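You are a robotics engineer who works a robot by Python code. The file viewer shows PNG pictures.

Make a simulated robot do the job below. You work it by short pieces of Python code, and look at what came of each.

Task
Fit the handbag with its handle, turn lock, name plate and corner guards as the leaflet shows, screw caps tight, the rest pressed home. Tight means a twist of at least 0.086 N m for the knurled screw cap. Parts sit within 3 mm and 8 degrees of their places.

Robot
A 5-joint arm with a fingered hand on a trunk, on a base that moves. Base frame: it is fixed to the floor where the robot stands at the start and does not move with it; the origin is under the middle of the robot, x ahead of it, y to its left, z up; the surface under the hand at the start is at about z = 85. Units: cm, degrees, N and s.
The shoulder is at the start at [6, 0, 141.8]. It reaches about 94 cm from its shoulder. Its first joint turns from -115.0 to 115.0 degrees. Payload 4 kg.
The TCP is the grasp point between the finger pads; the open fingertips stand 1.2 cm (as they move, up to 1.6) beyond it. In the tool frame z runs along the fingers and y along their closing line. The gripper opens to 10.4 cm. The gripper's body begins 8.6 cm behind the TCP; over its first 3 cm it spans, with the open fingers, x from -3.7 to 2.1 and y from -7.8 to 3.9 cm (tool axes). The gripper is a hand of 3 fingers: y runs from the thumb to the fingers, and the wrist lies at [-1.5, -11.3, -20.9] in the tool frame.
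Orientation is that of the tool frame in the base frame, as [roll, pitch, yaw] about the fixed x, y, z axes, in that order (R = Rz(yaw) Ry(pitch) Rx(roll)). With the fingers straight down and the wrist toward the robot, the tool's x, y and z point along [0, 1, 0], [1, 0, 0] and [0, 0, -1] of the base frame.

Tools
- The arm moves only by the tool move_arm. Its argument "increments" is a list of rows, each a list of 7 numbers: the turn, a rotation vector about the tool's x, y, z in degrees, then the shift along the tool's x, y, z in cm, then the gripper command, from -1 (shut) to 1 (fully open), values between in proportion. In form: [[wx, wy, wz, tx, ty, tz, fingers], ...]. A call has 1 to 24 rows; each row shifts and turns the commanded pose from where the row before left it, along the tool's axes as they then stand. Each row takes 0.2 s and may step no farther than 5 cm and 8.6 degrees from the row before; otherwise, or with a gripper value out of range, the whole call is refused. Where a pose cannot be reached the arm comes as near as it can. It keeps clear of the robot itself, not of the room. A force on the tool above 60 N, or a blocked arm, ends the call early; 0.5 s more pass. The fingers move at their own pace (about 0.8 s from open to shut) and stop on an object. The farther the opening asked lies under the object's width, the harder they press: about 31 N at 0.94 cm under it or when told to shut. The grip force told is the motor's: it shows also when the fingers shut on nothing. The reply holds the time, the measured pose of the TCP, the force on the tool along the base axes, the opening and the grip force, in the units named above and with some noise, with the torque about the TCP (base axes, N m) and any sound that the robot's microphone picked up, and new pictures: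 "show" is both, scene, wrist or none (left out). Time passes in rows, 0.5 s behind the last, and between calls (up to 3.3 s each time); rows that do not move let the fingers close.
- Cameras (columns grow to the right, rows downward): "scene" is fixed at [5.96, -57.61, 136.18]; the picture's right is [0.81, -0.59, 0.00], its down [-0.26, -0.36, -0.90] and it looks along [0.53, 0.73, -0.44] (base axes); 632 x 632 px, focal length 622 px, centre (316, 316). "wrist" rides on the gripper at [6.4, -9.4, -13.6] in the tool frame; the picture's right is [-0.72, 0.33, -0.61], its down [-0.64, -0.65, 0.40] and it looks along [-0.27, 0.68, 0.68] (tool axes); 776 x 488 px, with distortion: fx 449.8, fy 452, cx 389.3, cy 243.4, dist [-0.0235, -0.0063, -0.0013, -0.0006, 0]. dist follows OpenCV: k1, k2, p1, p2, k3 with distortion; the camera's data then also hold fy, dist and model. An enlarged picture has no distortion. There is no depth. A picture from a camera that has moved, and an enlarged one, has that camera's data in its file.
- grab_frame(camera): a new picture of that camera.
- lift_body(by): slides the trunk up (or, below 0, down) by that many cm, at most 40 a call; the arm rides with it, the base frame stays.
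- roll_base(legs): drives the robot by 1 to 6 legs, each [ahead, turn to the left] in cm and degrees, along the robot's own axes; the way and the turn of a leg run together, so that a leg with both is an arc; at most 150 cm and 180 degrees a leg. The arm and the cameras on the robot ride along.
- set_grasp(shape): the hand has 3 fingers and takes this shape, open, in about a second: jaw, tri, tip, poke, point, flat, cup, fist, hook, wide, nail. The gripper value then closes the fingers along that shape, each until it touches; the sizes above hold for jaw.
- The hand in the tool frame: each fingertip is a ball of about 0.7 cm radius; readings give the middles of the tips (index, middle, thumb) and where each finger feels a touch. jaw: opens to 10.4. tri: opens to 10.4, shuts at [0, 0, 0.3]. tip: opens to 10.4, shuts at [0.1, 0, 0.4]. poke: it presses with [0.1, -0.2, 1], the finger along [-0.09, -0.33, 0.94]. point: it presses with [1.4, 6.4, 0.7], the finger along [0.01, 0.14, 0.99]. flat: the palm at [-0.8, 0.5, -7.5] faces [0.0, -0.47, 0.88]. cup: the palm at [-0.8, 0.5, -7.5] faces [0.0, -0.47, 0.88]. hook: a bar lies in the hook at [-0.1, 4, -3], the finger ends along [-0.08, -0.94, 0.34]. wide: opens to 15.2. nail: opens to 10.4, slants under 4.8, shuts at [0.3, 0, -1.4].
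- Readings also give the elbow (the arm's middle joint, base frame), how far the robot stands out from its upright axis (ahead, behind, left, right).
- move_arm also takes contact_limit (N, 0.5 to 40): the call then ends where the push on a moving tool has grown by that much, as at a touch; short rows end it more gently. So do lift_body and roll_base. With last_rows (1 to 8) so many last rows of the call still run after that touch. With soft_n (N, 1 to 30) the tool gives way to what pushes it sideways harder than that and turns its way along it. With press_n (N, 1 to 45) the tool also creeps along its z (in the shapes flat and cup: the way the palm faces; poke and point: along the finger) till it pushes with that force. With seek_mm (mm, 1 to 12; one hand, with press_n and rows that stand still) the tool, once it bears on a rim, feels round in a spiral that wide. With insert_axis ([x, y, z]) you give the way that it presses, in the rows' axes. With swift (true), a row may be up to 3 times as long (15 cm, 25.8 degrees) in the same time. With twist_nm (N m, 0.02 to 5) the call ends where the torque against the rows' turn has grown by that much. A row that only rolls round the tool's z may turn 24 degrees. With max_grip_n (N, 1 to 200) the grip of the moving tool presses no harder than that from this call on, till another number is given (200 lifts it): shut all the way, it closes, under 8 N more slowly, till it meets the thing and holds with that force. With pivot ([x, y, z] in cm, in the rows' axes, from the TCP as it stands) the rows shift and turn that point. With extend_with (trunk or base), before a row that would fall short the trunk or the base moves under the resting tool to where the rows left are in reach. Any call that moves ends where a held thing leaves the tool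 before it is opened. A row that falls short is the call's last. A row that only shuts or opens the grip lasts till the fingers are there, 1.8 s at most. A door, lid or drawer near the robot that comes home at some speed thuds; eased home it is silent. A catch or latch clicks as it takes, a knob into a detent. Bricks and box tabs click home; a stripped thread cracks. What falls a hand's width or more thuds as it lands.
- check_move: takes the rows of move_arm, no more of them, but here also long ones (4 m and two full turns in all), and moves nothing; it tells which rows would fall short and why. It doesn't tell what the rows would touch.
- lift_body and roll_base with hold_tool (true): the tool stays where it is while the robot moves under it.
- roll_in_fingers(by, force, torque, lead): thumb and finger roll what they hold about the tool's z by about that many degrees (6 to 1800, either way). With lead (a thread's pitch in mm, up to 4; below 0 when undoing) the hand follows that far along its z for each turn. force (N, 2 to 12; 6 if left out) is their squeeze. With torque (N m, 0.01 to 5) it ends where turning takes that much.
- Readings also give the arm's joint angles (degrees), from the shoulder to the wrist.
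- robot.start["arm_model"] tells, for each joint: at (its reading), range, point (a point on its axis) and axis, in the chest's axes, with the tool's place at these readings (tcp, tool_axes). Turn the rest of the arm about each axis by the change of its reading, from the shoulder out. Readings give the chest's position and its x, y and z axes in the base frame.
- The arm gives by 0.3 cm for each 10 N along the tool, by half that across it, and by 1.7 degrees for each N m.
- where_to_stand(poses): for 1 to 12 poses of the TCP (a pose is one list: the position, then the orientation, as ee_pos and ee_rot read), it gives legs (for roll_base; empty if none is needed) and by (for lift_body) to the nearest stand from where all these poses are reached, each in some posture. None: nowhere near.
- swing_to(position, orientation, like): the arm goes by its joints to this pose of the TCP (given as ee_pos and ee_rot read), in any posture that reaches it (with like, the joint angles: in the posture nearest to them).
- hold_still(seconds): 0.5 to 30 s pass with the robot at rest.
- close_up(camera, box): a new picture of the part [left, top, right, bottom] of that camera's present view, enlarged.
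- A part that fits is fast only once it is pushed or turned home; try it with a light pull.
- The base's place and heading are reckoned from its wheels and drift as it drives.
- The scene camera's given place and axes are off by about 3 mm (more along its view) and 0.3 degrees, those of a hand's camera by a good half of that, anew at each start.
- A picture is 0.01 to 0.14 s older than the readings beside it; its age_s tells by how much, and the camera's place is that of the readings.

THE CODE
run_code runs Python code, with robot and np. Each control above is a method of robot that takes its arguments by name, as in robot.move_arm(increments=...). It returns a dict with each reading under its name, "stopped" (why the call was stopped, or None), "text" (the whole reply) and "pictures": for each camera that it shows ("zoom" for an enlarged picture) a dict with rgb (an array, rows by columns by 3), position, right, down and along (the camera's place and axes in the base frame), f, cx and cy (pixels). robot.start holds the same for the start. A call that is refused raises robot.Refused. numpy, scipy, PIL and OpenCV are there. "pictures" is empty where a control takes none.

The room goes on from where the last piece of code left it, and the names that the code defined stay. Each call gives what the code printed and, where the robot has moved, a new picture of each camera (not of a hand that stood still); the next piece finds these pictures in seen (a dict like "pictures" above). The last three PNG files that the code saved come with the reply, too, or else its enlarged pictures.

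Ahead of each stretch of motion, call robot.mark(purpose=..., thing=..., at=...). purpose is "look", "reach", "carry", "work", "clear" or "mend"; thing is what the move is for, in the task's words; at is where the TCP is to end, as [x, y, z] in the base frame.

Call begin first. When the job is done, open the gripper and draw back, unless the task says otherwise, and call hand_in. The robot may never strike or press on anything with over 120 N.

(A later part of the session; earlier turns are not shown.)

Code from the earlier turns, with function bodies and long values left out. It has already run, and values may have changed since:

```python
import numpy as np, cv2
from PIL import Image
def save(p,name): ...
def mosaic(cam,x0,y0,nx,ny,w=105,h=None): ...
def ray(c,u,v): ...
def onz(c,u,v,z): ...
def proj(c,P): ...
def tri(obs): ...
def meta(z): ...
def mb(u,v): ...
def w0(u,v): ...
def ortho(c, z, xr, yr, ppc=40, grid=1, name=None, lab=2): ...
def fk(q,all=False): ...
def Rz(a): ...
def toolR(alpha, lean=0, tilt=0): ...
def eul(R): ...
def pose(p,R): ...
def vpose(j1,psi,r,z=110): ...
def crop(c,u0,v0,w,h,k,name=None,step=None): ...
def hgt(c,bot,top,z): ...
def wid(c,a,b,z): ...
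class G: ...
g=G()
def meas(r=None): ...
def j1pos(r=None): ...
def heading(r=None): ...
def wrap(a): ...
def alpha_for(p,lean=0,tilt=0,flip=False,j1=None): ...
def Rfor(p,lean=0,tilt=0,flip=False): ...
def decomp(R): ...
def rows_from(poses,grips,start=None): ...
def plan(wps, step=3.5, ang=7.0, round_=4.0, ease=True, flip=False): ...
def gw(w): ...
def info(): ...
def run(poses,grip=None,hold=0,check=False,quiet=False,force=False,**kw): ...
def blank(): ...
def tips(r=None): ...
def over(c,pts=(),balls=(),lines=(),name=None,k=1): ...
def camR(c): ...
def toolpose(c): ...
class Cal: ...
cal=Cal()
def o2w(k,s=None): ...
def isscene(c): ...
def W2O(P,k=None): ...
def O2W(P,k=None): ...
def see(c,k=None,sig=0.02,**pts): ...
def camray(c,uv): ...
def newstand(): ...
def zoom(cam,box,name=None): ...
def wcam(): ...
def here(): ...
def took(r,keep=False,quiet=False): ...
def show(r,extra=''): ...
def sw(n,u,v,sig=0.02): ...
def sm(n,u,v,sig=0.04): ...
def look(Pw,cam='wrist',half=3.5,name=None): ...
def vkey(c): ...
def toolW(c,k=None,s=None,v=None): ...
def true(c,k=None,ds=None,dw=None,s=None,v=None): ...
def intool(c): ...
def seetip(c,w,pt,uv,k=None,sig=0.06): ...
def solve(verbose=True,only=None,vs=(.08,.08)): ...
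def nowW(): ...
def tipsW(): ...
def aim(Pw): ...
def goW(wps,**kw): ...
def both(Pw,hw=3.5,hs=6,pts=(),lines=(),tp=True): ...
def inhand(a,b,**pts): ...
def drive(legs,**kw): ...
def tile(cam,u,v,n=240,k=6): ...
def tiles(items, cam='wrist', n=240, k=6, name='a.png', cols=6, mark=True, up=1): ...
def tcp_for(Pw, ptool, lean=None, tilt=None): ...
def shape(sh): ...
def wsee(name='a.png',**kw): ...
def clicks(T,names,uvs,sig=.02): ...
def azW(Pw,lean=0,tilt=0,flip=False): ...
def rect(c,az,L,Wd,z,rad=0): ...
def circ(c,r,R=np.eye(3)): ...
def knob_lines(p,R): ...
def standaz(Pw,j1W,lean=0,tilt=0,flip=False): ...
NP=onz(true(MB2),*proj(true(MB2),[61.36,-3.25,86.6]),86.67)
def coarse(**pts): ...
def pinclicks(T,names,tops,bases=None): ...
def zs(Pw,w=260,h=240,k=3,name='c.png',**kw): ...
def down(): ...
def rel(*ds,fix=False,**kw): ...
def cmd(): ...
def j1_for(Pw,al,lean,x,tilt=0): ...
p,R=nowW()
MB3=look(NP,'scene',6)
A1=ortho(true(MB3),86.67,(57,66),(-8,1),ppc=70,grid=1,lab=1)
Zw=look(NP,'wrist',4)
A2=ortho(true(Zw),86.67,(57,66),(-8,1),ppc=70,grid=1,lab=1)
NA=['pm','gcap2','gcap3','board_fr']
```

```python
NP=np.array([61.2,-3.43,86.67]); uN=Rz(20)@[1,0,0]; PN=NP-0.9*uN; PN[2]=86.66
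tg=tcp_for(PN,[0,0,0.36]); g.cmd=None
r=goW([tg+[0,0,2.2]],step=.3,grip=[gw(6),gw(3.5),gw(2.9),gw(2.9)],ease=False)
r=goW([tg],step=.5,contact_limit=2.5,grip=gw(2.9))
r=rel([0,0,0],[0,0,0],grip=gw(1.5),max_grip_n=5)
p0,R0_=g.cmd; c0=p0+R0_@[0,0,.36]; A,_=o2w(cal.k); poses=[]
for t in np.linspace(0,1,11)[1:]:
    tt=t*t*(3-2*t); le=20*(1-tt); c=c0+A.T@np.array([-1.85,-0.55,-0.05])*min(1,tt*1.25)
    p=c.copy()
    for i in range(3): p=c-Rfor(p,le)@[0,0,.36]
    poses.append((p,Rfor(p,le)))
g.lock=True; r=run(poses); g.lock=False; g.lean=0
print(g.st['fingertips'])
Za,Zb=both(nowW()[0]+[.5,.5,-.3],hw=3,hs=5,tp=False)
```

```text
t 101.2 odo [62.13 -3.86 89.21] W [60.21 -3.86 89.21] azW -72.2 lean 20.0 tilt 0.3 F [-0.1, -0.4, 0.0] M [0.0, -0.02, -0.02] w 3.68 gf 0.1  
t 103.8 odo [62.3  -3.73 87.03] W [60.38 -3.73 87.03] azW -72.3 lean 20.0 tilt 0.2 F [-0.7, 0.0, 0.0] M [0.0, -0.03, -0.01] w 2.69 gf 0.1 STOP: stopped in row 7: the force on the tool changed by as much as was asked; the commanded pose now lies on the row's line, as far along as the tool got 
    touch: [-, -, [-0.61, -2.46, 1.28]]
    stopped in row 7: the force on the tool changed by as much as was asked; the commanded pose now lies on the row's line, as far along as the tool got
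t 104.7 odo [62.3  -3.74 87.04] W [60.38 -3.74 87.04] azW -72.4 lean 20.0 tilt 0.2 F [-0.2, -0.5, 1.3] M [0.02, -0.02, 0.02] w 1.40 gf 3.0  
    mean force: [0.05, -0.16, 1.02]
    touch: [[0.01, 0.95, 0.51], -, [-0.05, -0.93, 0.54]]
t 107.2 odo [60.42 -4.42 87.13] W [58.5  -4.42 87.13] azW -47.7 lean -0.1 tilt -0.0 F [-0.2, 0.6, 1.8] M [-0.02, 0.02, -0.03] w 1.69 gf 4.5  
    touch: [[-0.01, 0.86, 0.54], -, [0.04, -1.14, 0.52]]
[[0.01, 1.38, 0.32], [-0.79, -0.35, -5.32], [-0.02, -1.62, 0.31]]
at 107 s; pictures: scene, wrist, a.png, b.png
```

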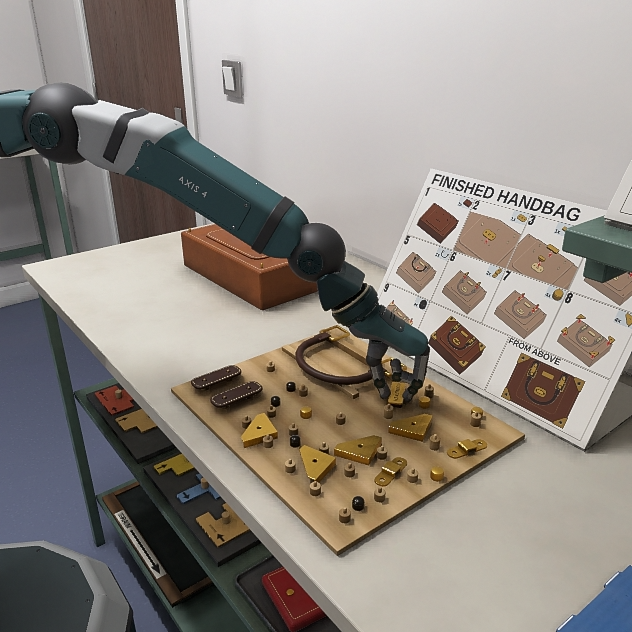

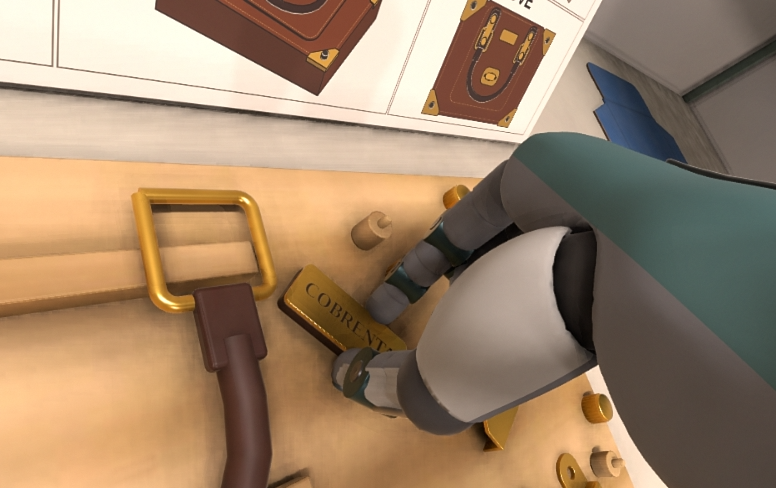

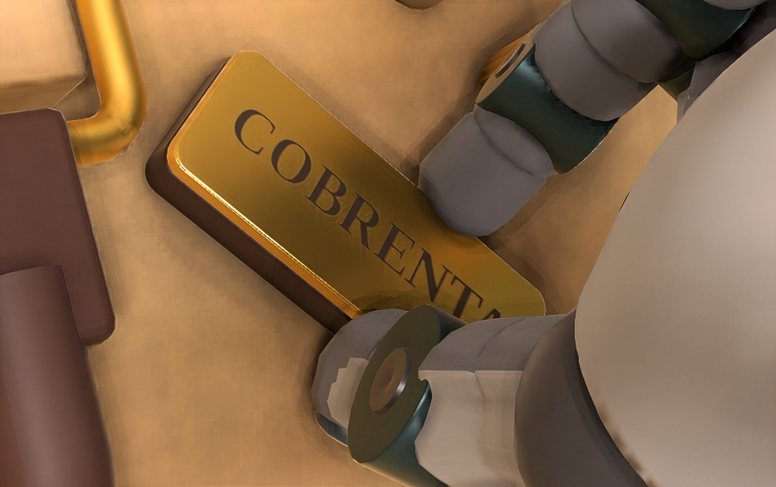

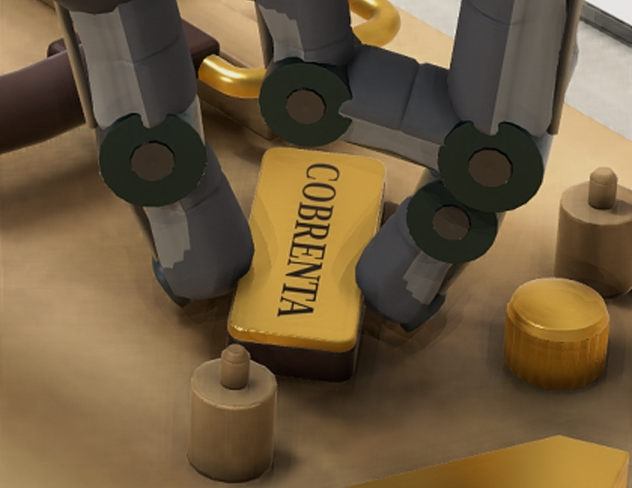

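```python
u=Rz(43)@[1,0,0]
r=rel([0,0,0.05],0.45*u,0.45*u,grip=gw(2.7))
r=rel([0,0,-.1],[0,0,-.1],[0,0,-.1],[0,0,-.1],[0,0,-.1],contact_limit=3)
r=rel([0,0,0],[0,0,0],[0,0,0],press_n=3)
r=rel([0,0,0],[0,0,0],[0,0,0],grip=gw(1.2),max_grip_n=7,press_n=3)
print(g.st['fingertips'])
Za,Zb=both(nowW()[0]+[0,0,-.3],hw=3,hs=5,tp=False)
```

```text
t 108.8 odo [61.03 -3.74 86.96] W [59.11 -3.74 86.96] azW -47.1 lean -0.1 tilt -0.0 F [1.0, -0.1, 0.3] M [-0.02, -0.02, 0.04] w 2.65 gf 0.1  
t 110.1 odo [61.08 -3.77 86.92] W [59.16 -3.78 86.92] azW -47.1 lean -0.0 tilt -0.0 F [-0.6, 0.3, 1.2] M [-0.02, -0.01, 0.01] w 2.66 gf 0.0 STOP: stopped in row 4: the force on the tool changed by as much as was asked; the commanded pose now lies on the row's line, as far along as the tool got 
    touch: [[0.19, 2.23, 1.18], -, -]
    stopped in row 4: the force on the tool changed by as much as was asked; the commanded pose now lies on the row's line, as far along as the tool got
t 111.0 odo [61.09 -3.68 86.97] W [59.17 -3.68 86.97] azW -47.1 lean 0.0 tilt -0.0 F [0.5, 1.2, 4.9] M [0.01, -0.02, 0.04] w 2.75 gf 0.0  
    mean force: [0.46, -0.06, 2.15]
    touch: [[0.37, 2.13, 1.15], -, [0.45, -2.52, 1.2]]
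t 112.1 odo [61.24 -3.68 87.11] W [59.32 -3.68 87.11] azW -47.1 lean 0.0 tilt -0.1 F [0.2, -0.8, 2.8] M [-0.04, 0.02, -0.03] w 1.51 gf 7.3  
    mean force: [0.63, -0.69, 3.34]
    touch: [[0.05, 1.15, 0.68], -, [0.04, -0.99, 0.45]]
[[0.1, 1.52, 0.38], [-0.89, -0.28, -5.25], [0.05, -1.53, 0.33]]
at 112 s; pictures: scene, wrist, a.png, b.png
```

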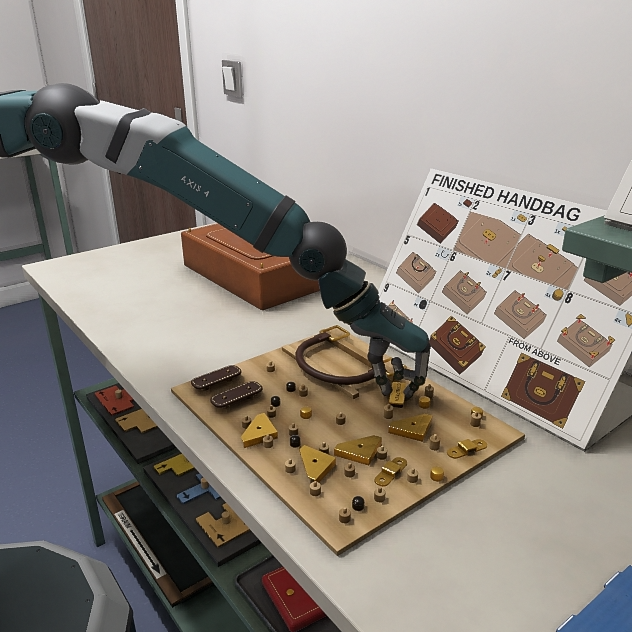

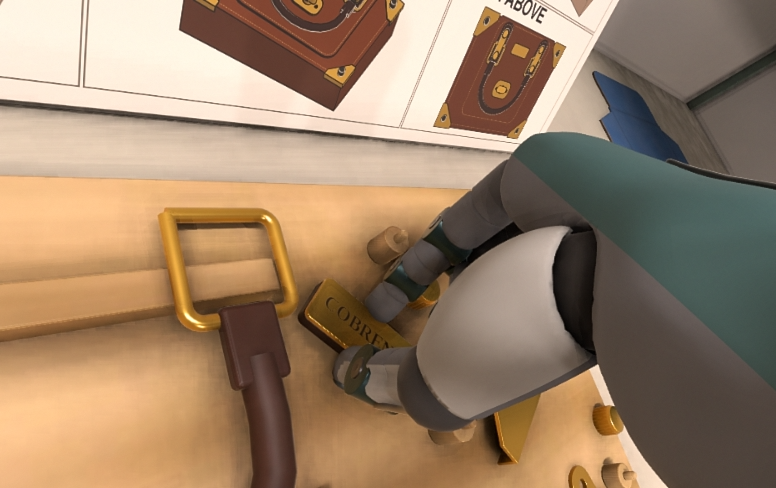

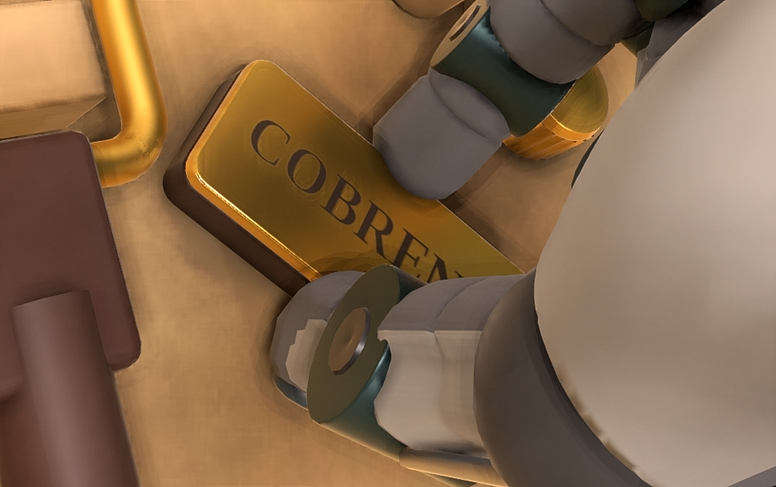

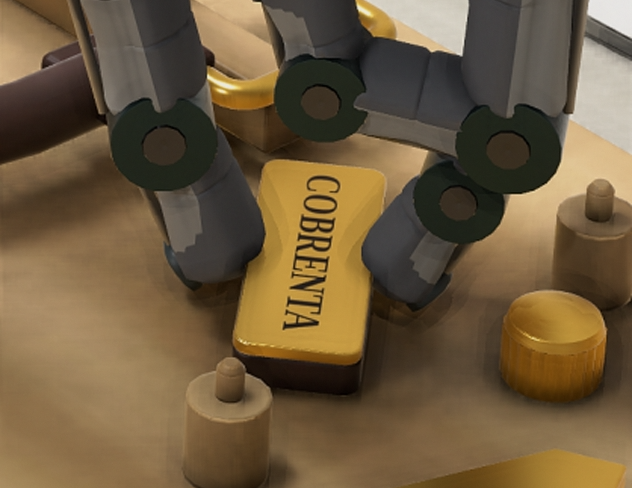

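```python
robot.mark(purpose='carry',thing='name plate',at=[75.0,49.0,94.8])
r=rel([0,0,.2],[0,0,.3],[0,0,.4],[0,0,.4]); print(g.st['fingertips'])
Za,Zb=both(nowW()[0]+[0,0,-.3],hw=3,hs=5,tp=False)
```

```text
t 113.4 odo [61.12 -3.8  88.17] W [59.2  -3.8  88.17] azW -47.1 lean -0.1 tilt -0.0 F [-0.4, 0.1, -0.2] M [0.0, -0.02, -0.02] w 1.29 gf 5.5  
    touch: [[-0.4, 0.9, 1.06], -, [-0.48, -1.08, 1.01]]
[[0.22, 0.83, 0.35], [-0.85, -0.23, -5.79], [0.04, -0.94, 0.2]]
at 113 s; pictures: scene, wrist, a.png, b.png
```

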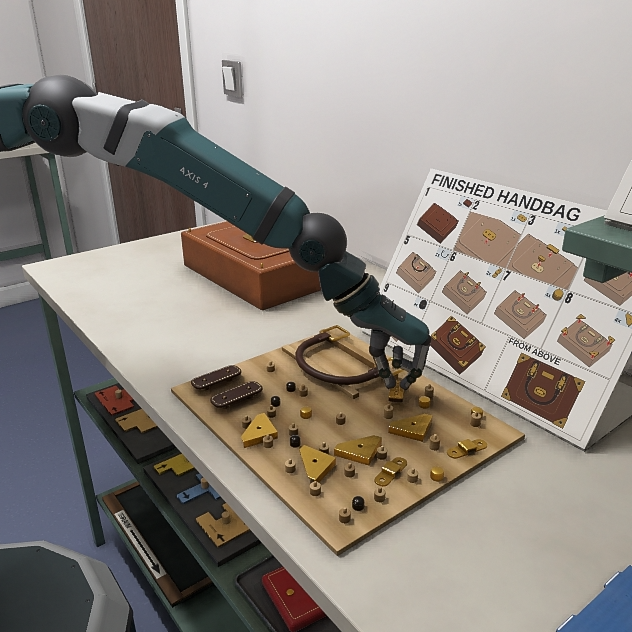

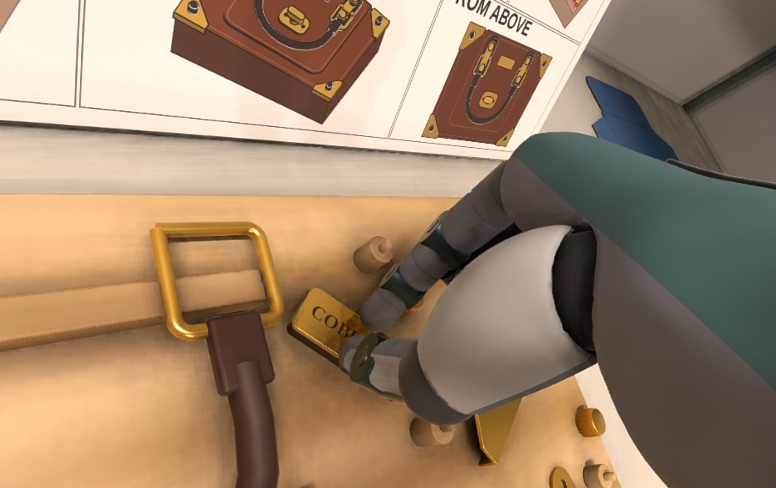

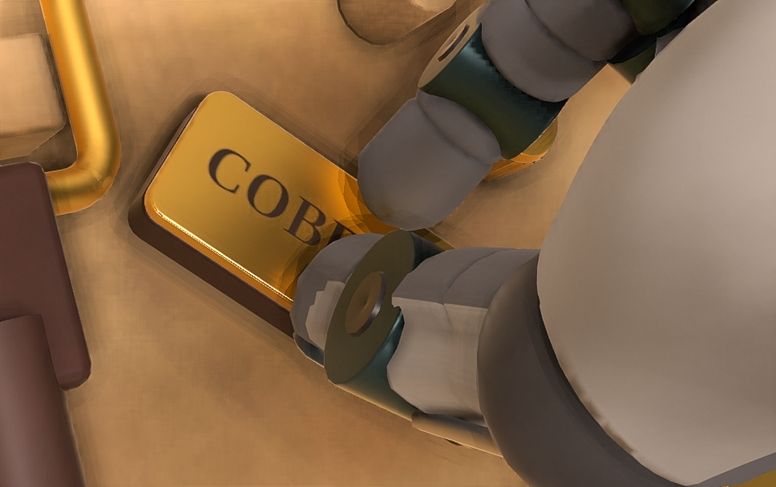

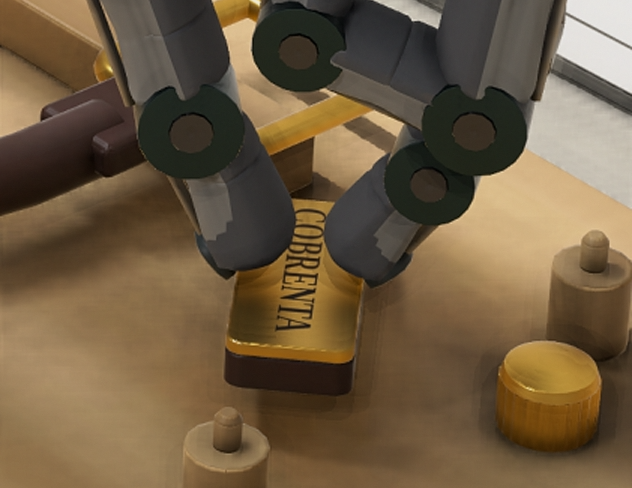

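```python
robot.mark(purpose='mend',thing='name plate',at=[57.1,-3.5,85.4])
r=rel([-.1,0,-.25],[-.4,.05,-.2],[-.6,.1,-.1],[-.6,.1,0],[-.3,.05,0],[-.1,0,-.05])
r=rel([0,0,0.05],[0,0,.5],[0,0,1.0],[0,0,.6],grip=[gw(2.8),gw(3),gw(4),gw(5)])
shape('nail')
c=nowW()[0]; MB3=look([57.1,-3.5,86.6],'scene',6); Zw=look([57.1,-3.5,86.6],'wrist',4.5)
A1=ortho(true(MB3),86.67,(53,62),(-8,1),ppc=70,grid=1,lab=1); A2=ortho(true(Zw),86.67,(53,62),(-8,1),ppc=70,grid=1,lab=1)
Image.fromarray(np.hstack([np.array(A1),np.array(A2)])).save('a.png')
```

```text
t 114.6 odo [60.67 -3.65 87.74] W [58.75 -3.66 87.74] azW -47.2 lean -0.1 tilt -0.1 F [0.0, 0.5, 0.0] M [0.02, -0.02, -0.03] w 1.10 gf 5.5 STOP: stopped in row 4: the held thing left the tool; the commanded pose is now the measured one 
    stopped in row 4: the held thing left the tool; the commanded pose is now the measured one
t 116.2 odo [60.62 -3.76 89.97] W [58.7  -3.77 89.97] azW -47.1 lean -0.1 tilt -0.0 F [-0.8, -0.1, 0.7] M [-0.05, 0.01, -0.01] w 4.88 gf 0.1  
t 117.1 odo [60.63 -3.77 89.97] W [58.72 -3.78 89.97] azW -47.1 lean -0.1 tilt -0.1 F [-1.1, -0.1, -0.4] M [-0.02, -0.01, 0.01] w 9.17 gf 0.0  
   tips [[0.01, 5.82, 0.22], [-0.9, -0.39, -4.77], [0.0, -5.81, 0.22]]
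at 118 s; pictures: scene, wrist, a.png
```

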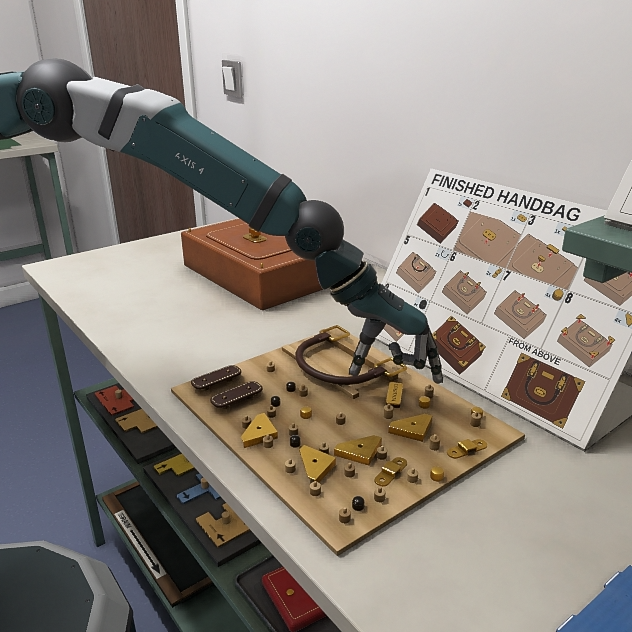

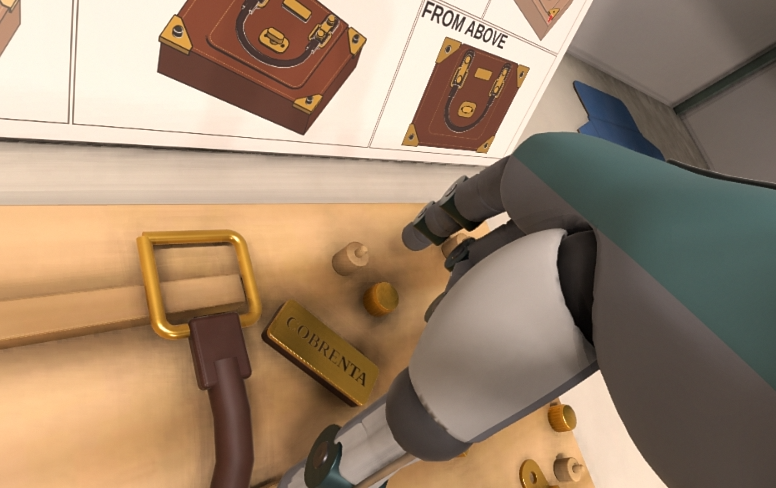

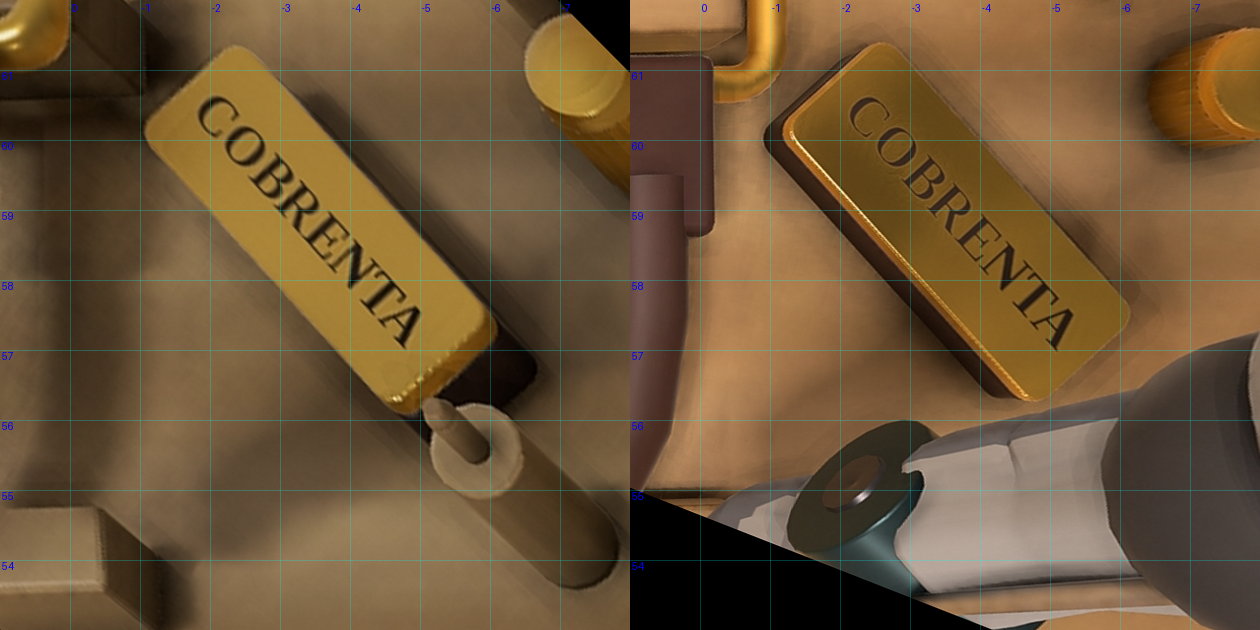

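```python
_run0=run
def run(poses,**kw):
    r=_run0(poses,**kw)
    if r is not None and ((r['stopped'] and 'as much as was asked' not in r['stopped'] and not kw.get('seek_mm') and not kw.get('twist_nm')) or 'out of reach' in r['text']): raise RuntimeError('unexpected stop')
    return r
NP=np.array([58.82,-3.62,86.67]); uN=Rz(43.3)@[1,0,0]
c=NP-0.25*uN; c[2]=85.8+0.25+0.85
tg=tcp_for(c,[0.25,-0.1,-1.5]); print(tg); g.cmd=None
P=plan([(aim(tg+[0,0,2.0]),0,0)],step=.5,ease=False); r=run(P,grip=[gw(7),gw(4.5),gw(2.8)]+[gw(2.8)]*(len(P)-3),hold=1); print(g.st['fingertips'])
Za,Zb=both(NP+[0,0,1],hw=3.6,hs=7,lines=[rect(NP,43.3,5.4,2.0,86.67,.35)])
```

```text
[58.521 -4.034 85.4  ]
t 121.7 odo [60.56 -4.04 87.32] W [58.64 -4.05 87.32] azW -47.6 lean 0.1 tilt 0.0 F [-0.3, 0.1, -0.4] M [-0.02, 0.02, 0.0] w 2.87 gf 0.0  
[[0.23, 2.01, -1.4], [-0.95, -0.44, -4.81], [0.14, -2.29, -1.41]]
at 122 s; pictures: scene, wrist, a.png, b.png
```

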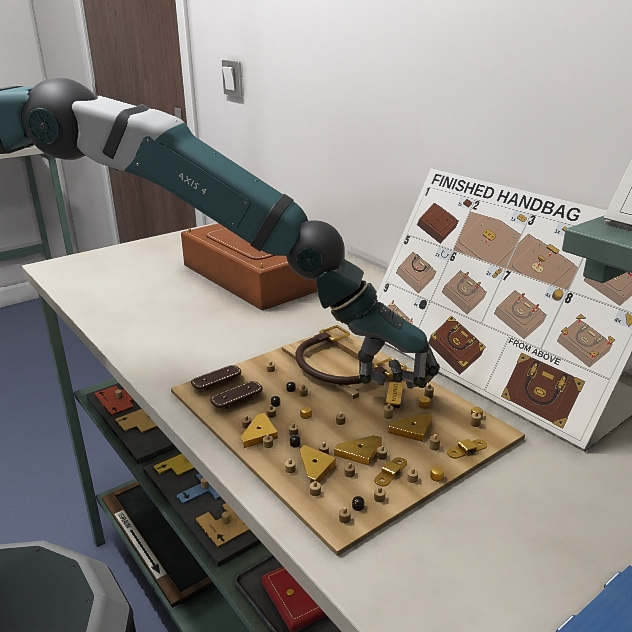

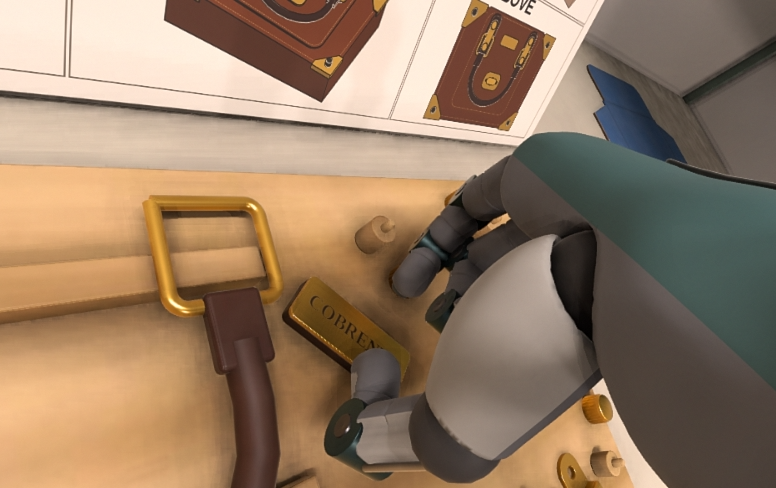

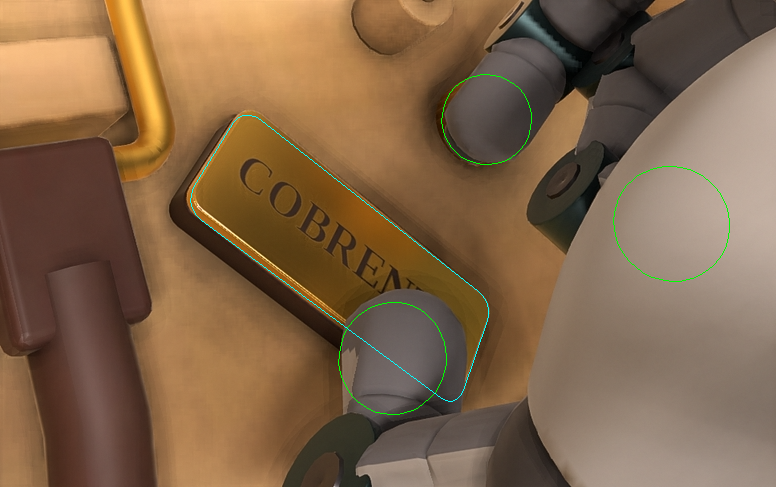

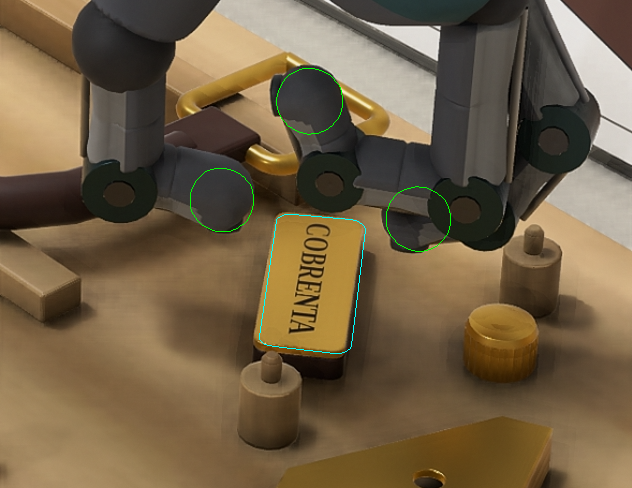

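```python
r=rel([-.05,0,-.5],[0,0,-.5],[0,0,-.4],[0,0,-.2],[0,0,-.2],[0,0,-.2],[0,0,-.2],[0,0,-.2],contact_limit=3); print(g.st['fingertips'])
Za,Zb=both(NP,hw=3.6,hs=6,tp=False)
```

```text
t 123.4 odo [60.42 -4.03 85.86] W [58.5  -4.04 85.86] azW -47.6 lean -0.0 tilt -0.1 F [-0.5, 0.8, 1.2] M [-0.08, -0.05, 0.0] w 2.85 gf 0.1 STOP: stopped in row 6: the force on the tool changed by as much as was asked; the commanded pose now lies on the row's line, as far along as the tool got 
    touch: [[-0.22, 3.85, -1.43], -, -]
    stopped in row 6: the force on the tool changed by as much as was asked; the commanded pose now lies on the row's line, as far along as the tool got
[[0.17, 2.05, -1.42], [-0.92, -0.34, -4.6], [0.13, -2.16, -1.52]]
at 123 s; pictures: scene, wrist, a.png, b.png
```

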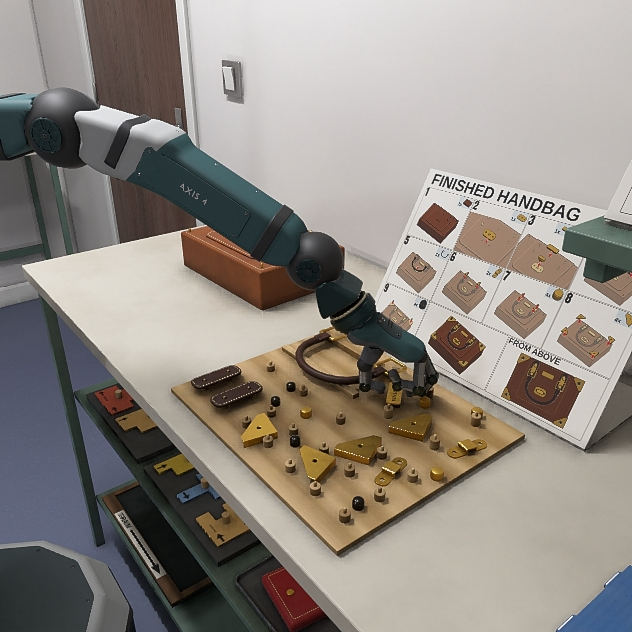

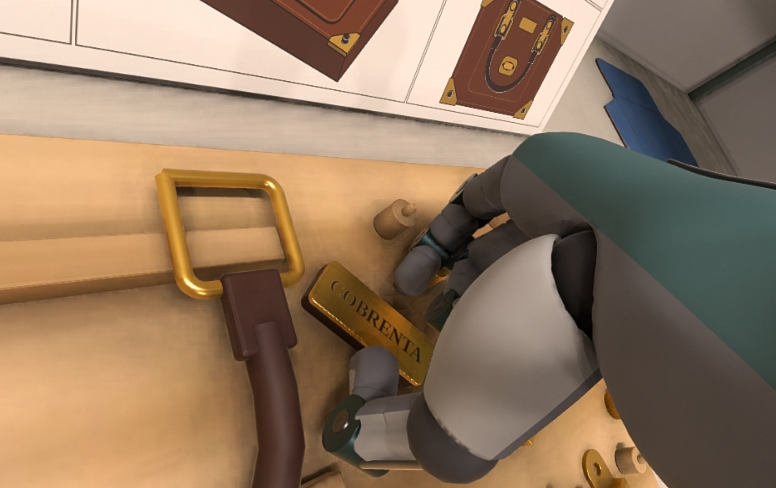

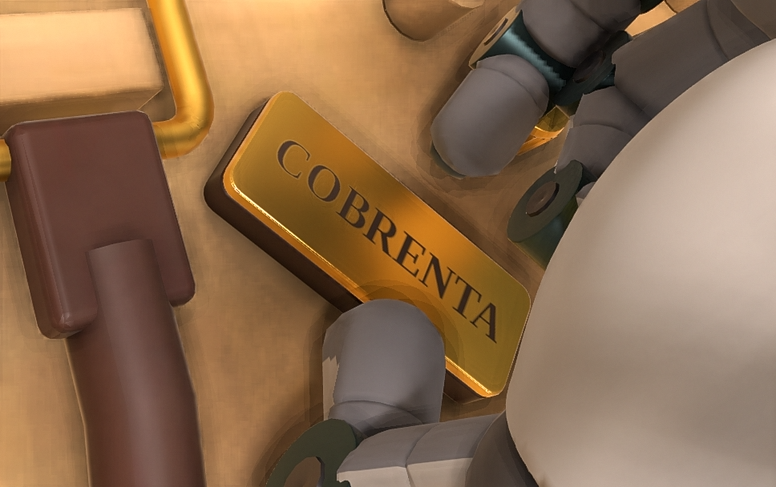

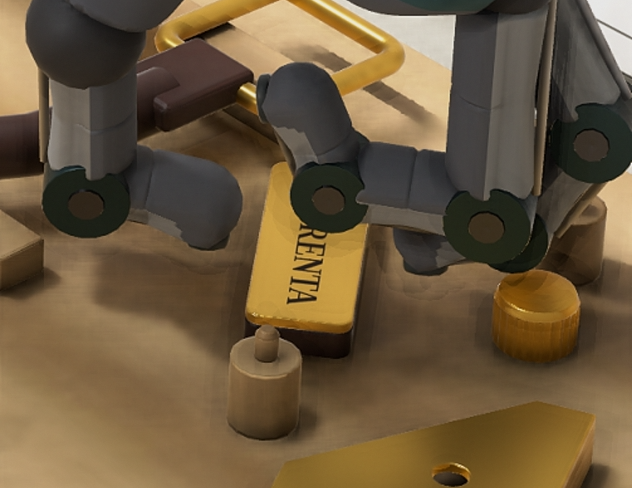

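```python
e_=Rz(-47.5)@[1,0,0]
r=rel([0,0,.05],-0.25*e_,-0.3*e_,-0.15*e_,grip=[gw(2.85),gw(2.4),gw(2.3),gw(2.3)])
r=rel([0,0,-.15],[0,0,-.15],[0,0,-.15],[0,0,-.15],[0,0,-.15],[0,0,-.15],contact_limit=3); print(g.st['fingertips'])
Za,Zb=both(NP,hw=3.6,hs=6,tp=False)
```

```text
t 124.7 odo [59.91 -3.52 85.77] W [57.99 -3.53 85.77] azW -47.6 lean -0.0 tilt -0.1 F [-0.2, 0.5, 1.0] M [-0.02, -0.01, -0.02] w 2.28 gf 0.0  
    touch: [[0.65, 1.41, -0.56], -, -]
t 125.8 odo [59.94 -3.52 85.77] W [58.02 -3.53 85.77] azW -47.6 lean 0.0 tilt -0.1 F [-0.1, 0.5, 2.6] M [-0.05, -0.05, 0.02] w 2.28 gf 0.2 STOP: stopped in row 3: the force on the tool changed by as much as was asked; the commanded pose now lies on the row's line, as far along as the tool got 
    touch: [[0.58, 1.52, -0.68], -, -]
    stopped in row 3: the force on the tool changed by as much as was asked; the commanded pose now lies on the row's line, as far along as the tool got
[[0.18, 1.91, -1.4], [-0.92, -0.34, -4.6], [0.29, -1.92, -1.45]]
at 126 s; pictures: scene, wrist, a.png, b.png
```

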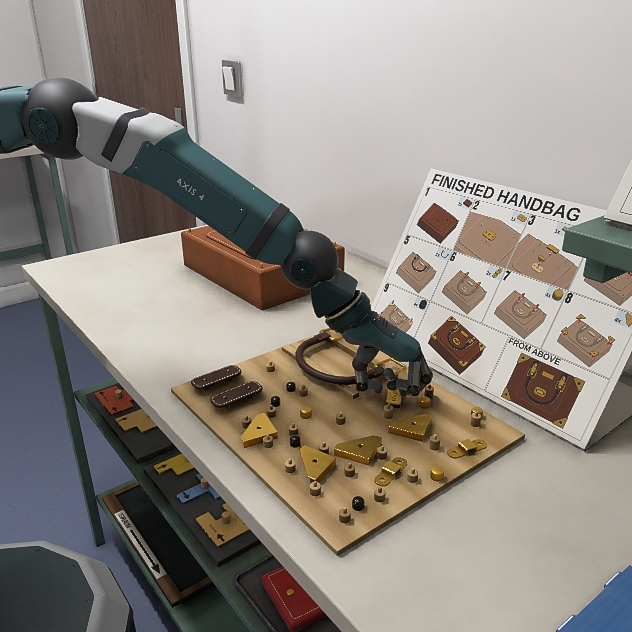

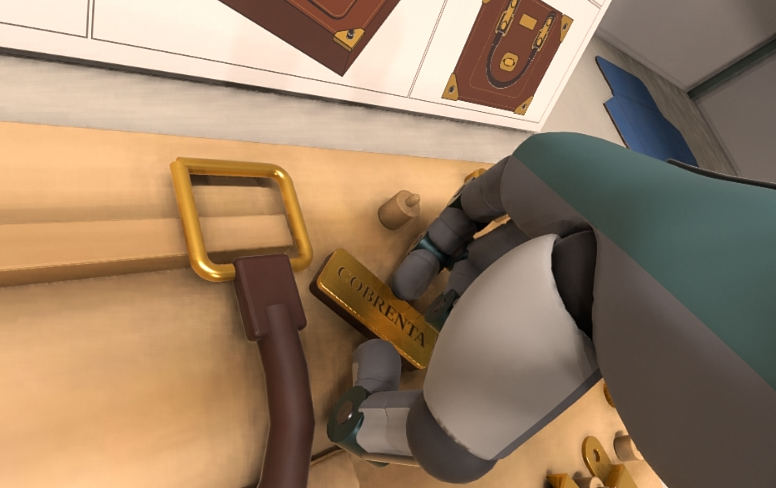

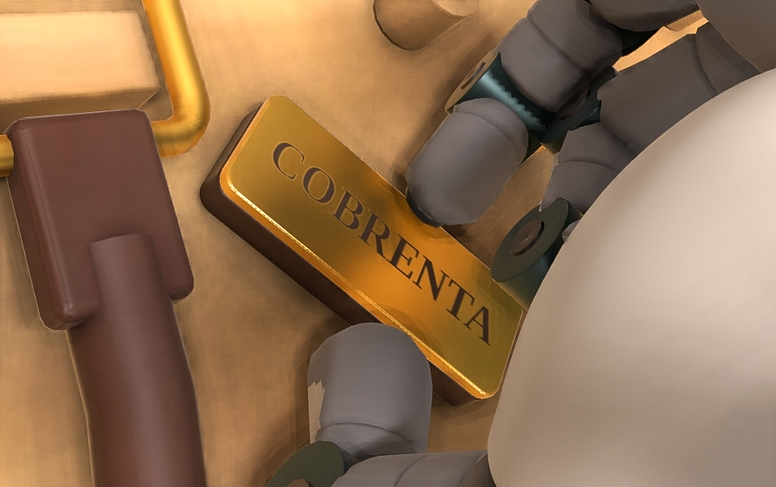

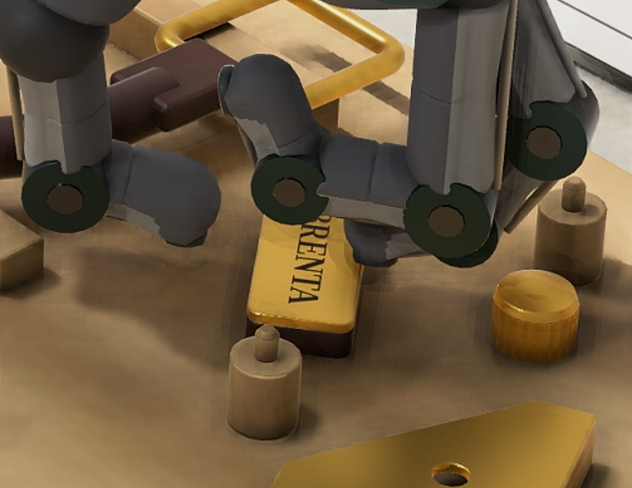

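```python
r=rel(0.35*e_+[0,0,.2],[0,0,-.15],[0,0,-.15],[0,0,-.12],-0.25*e_+[0,0,-.05],-0.25*e_+[0,0,-.05],contact_limit=4)
Za,Zb=both(NP,hw=3.6,hs=6,tp=False); print(g.st['fingertips'])
```

```text
t 127.4 odo [59.93 -3.19 85.4 ] W [58.01 -3.2  85.4 ] azW -47.6 lean 0.1 tilt 0.0 F [-0.8, 0.2, 0.4] M [-0.01, -0.04, 0.0] w 2.27 gf 0.1  
[[0.2, 1.89, -1.22], [-0.92, -0.34, -4.6], [0.2, -1.94, -1.49]]
at 127 s; pictures: scene, wrist, a.png, b.png
```

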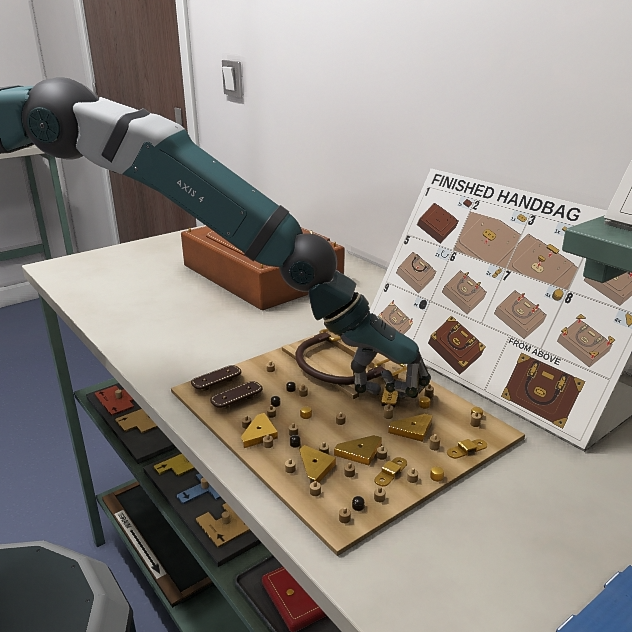

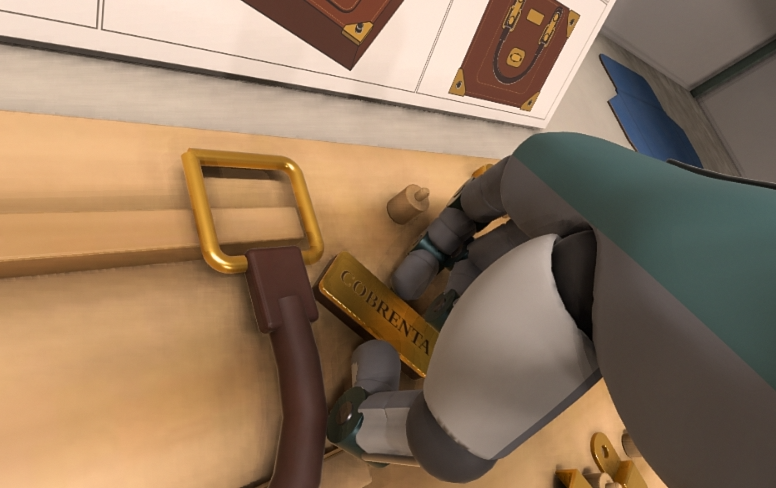

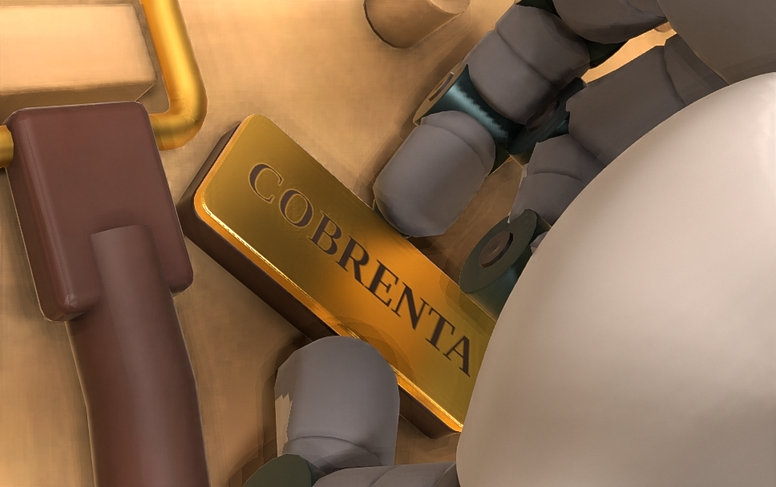

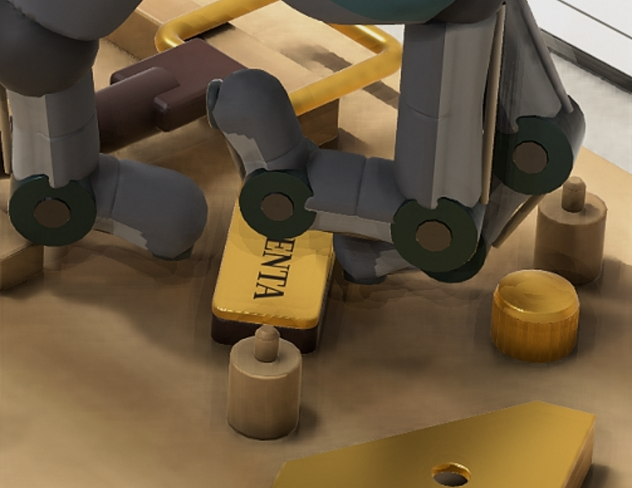

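```python
r=rel([0,0,-.12],[0,0,-.12],[0,0,-.12],[0,0,-.12],[0,0,-.12],[0,0,-.12],contact_limit=3)
r=rel([0,0,0],[0,0,0],[0,0,0],grip=-1,max_grip_n=6,press_n=3); print(g.st['fingertips'])
Za,Zb=both(NP+[-.5,.5,0],hw=3,hs=6,tp=False)
```

```text
t 128.7 odo [59.88 -3.26 85.42] W [57.96 -3.27 85.42] azW -47.7 lean 0.0 tilt 0.1 F [0.3, 0.5, 0.7] M [0.0, 0.03, -0.03] w 2.27 gf 0.2 STOP: stopped in row 4: the force on the tool changed by as much as was asked; the commanded pose now lies on the row's line, as far along as the tool got 
    touch: [-, -, [-0.36, -4.47, -1.17]]
    stopped in row 4: the force on the tool changed by as much as was asked; the commanded pose now lies on the row's line, as far along as the tool got
t 130.7 odo [59.85 -3.28 85.39] W [57.93 -3.29 85.39] azW -47.6 lean 0.1 tilt 0.0 F [-0.2, -0.5, 3.4] M [-0.01, -0.02, 0.02] w 1.55 gf 6.2  
    mean force: [-1.13, 0.21, 3.43]
    touch: [[-0.05, 1.0, -1.0], -, [0.05, -1.05, -0.89]]
[[0.31, 1.46, -1.47], [-0.88, -0.33, -5.78], [0.28, -1.66, -1.55]]
at 131 s; pictures: scene, wrist, a.png, b.png
```

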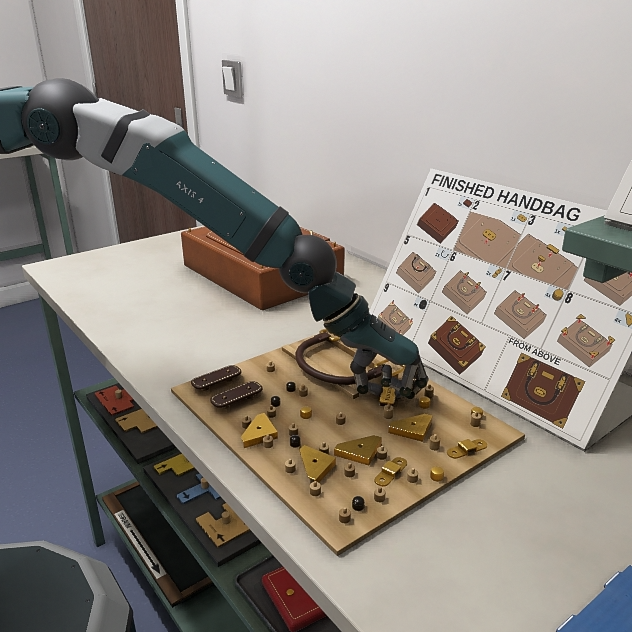

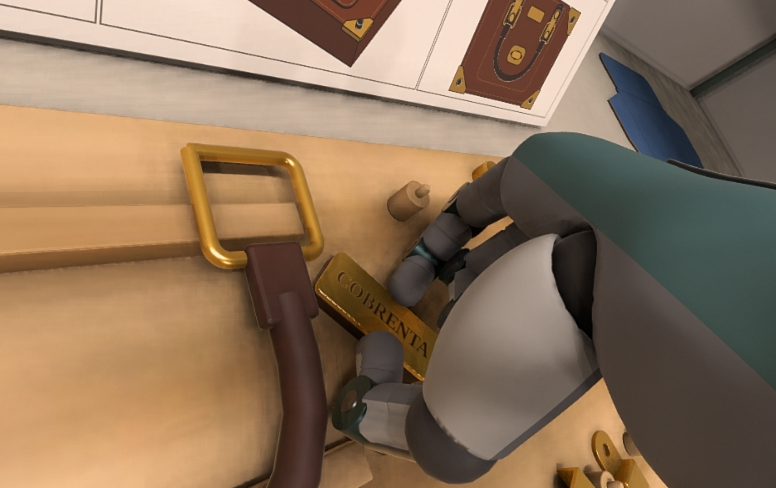

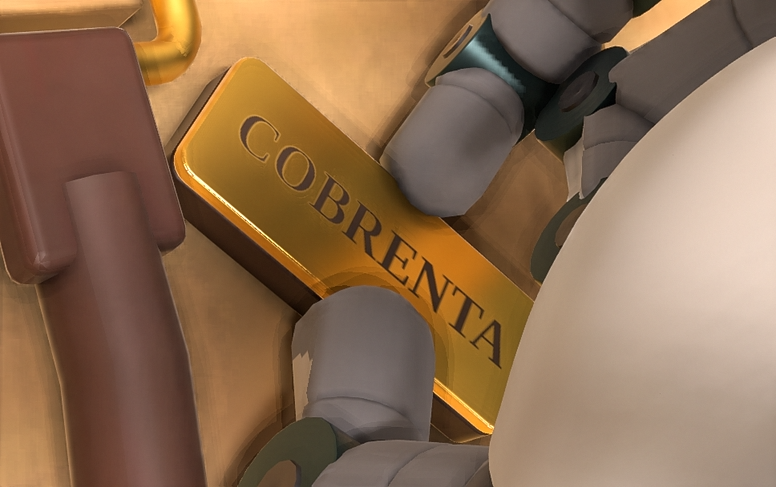

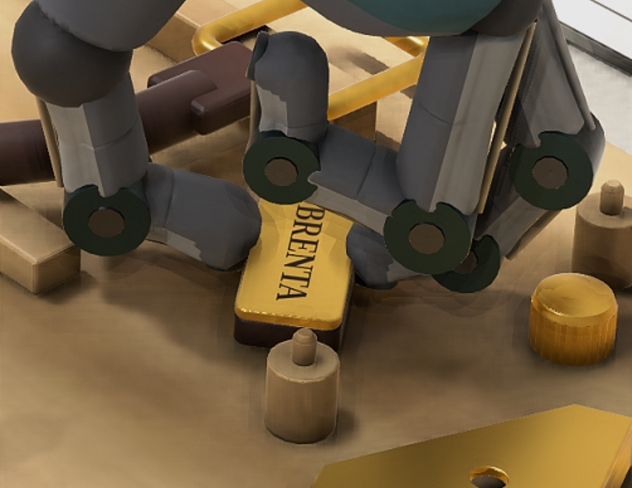

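```python
robot.mark(purpose='carry',thing='name plate',at=[75.0,49.0,93.0])
r=rel([0,0,.3],[0,0,.5],[0,0,.6],[0,0,0],[0,0,0]); print(g.st['fingertips'])
Za,Zb=both(NP+[-.5,.5,1],hw=3,hs=6,tp=False)
```

```text
t 131.8 odo [59.89 -3.31 86.69] W [57.97 -3.32 86.69] azW -47.5 lean 0.0 tilt -0.1 F [0.8, 0.7, 1.0] M [0.01, 0.01, 0.0] w 1.51 gf 5.9  
    mean force: [0.7, -0.45, -0.2]
    touch: [[0.1, 1.01, -0.95], -, [0.14, -0.98, -0.87]]
[[0.29, 1.5, -1.22], [-0.88, -0.33, -5.78], [0.28, -1.66, -1.55]]
at 132 s; pictures: scene, wrist, a.png, b.png
```

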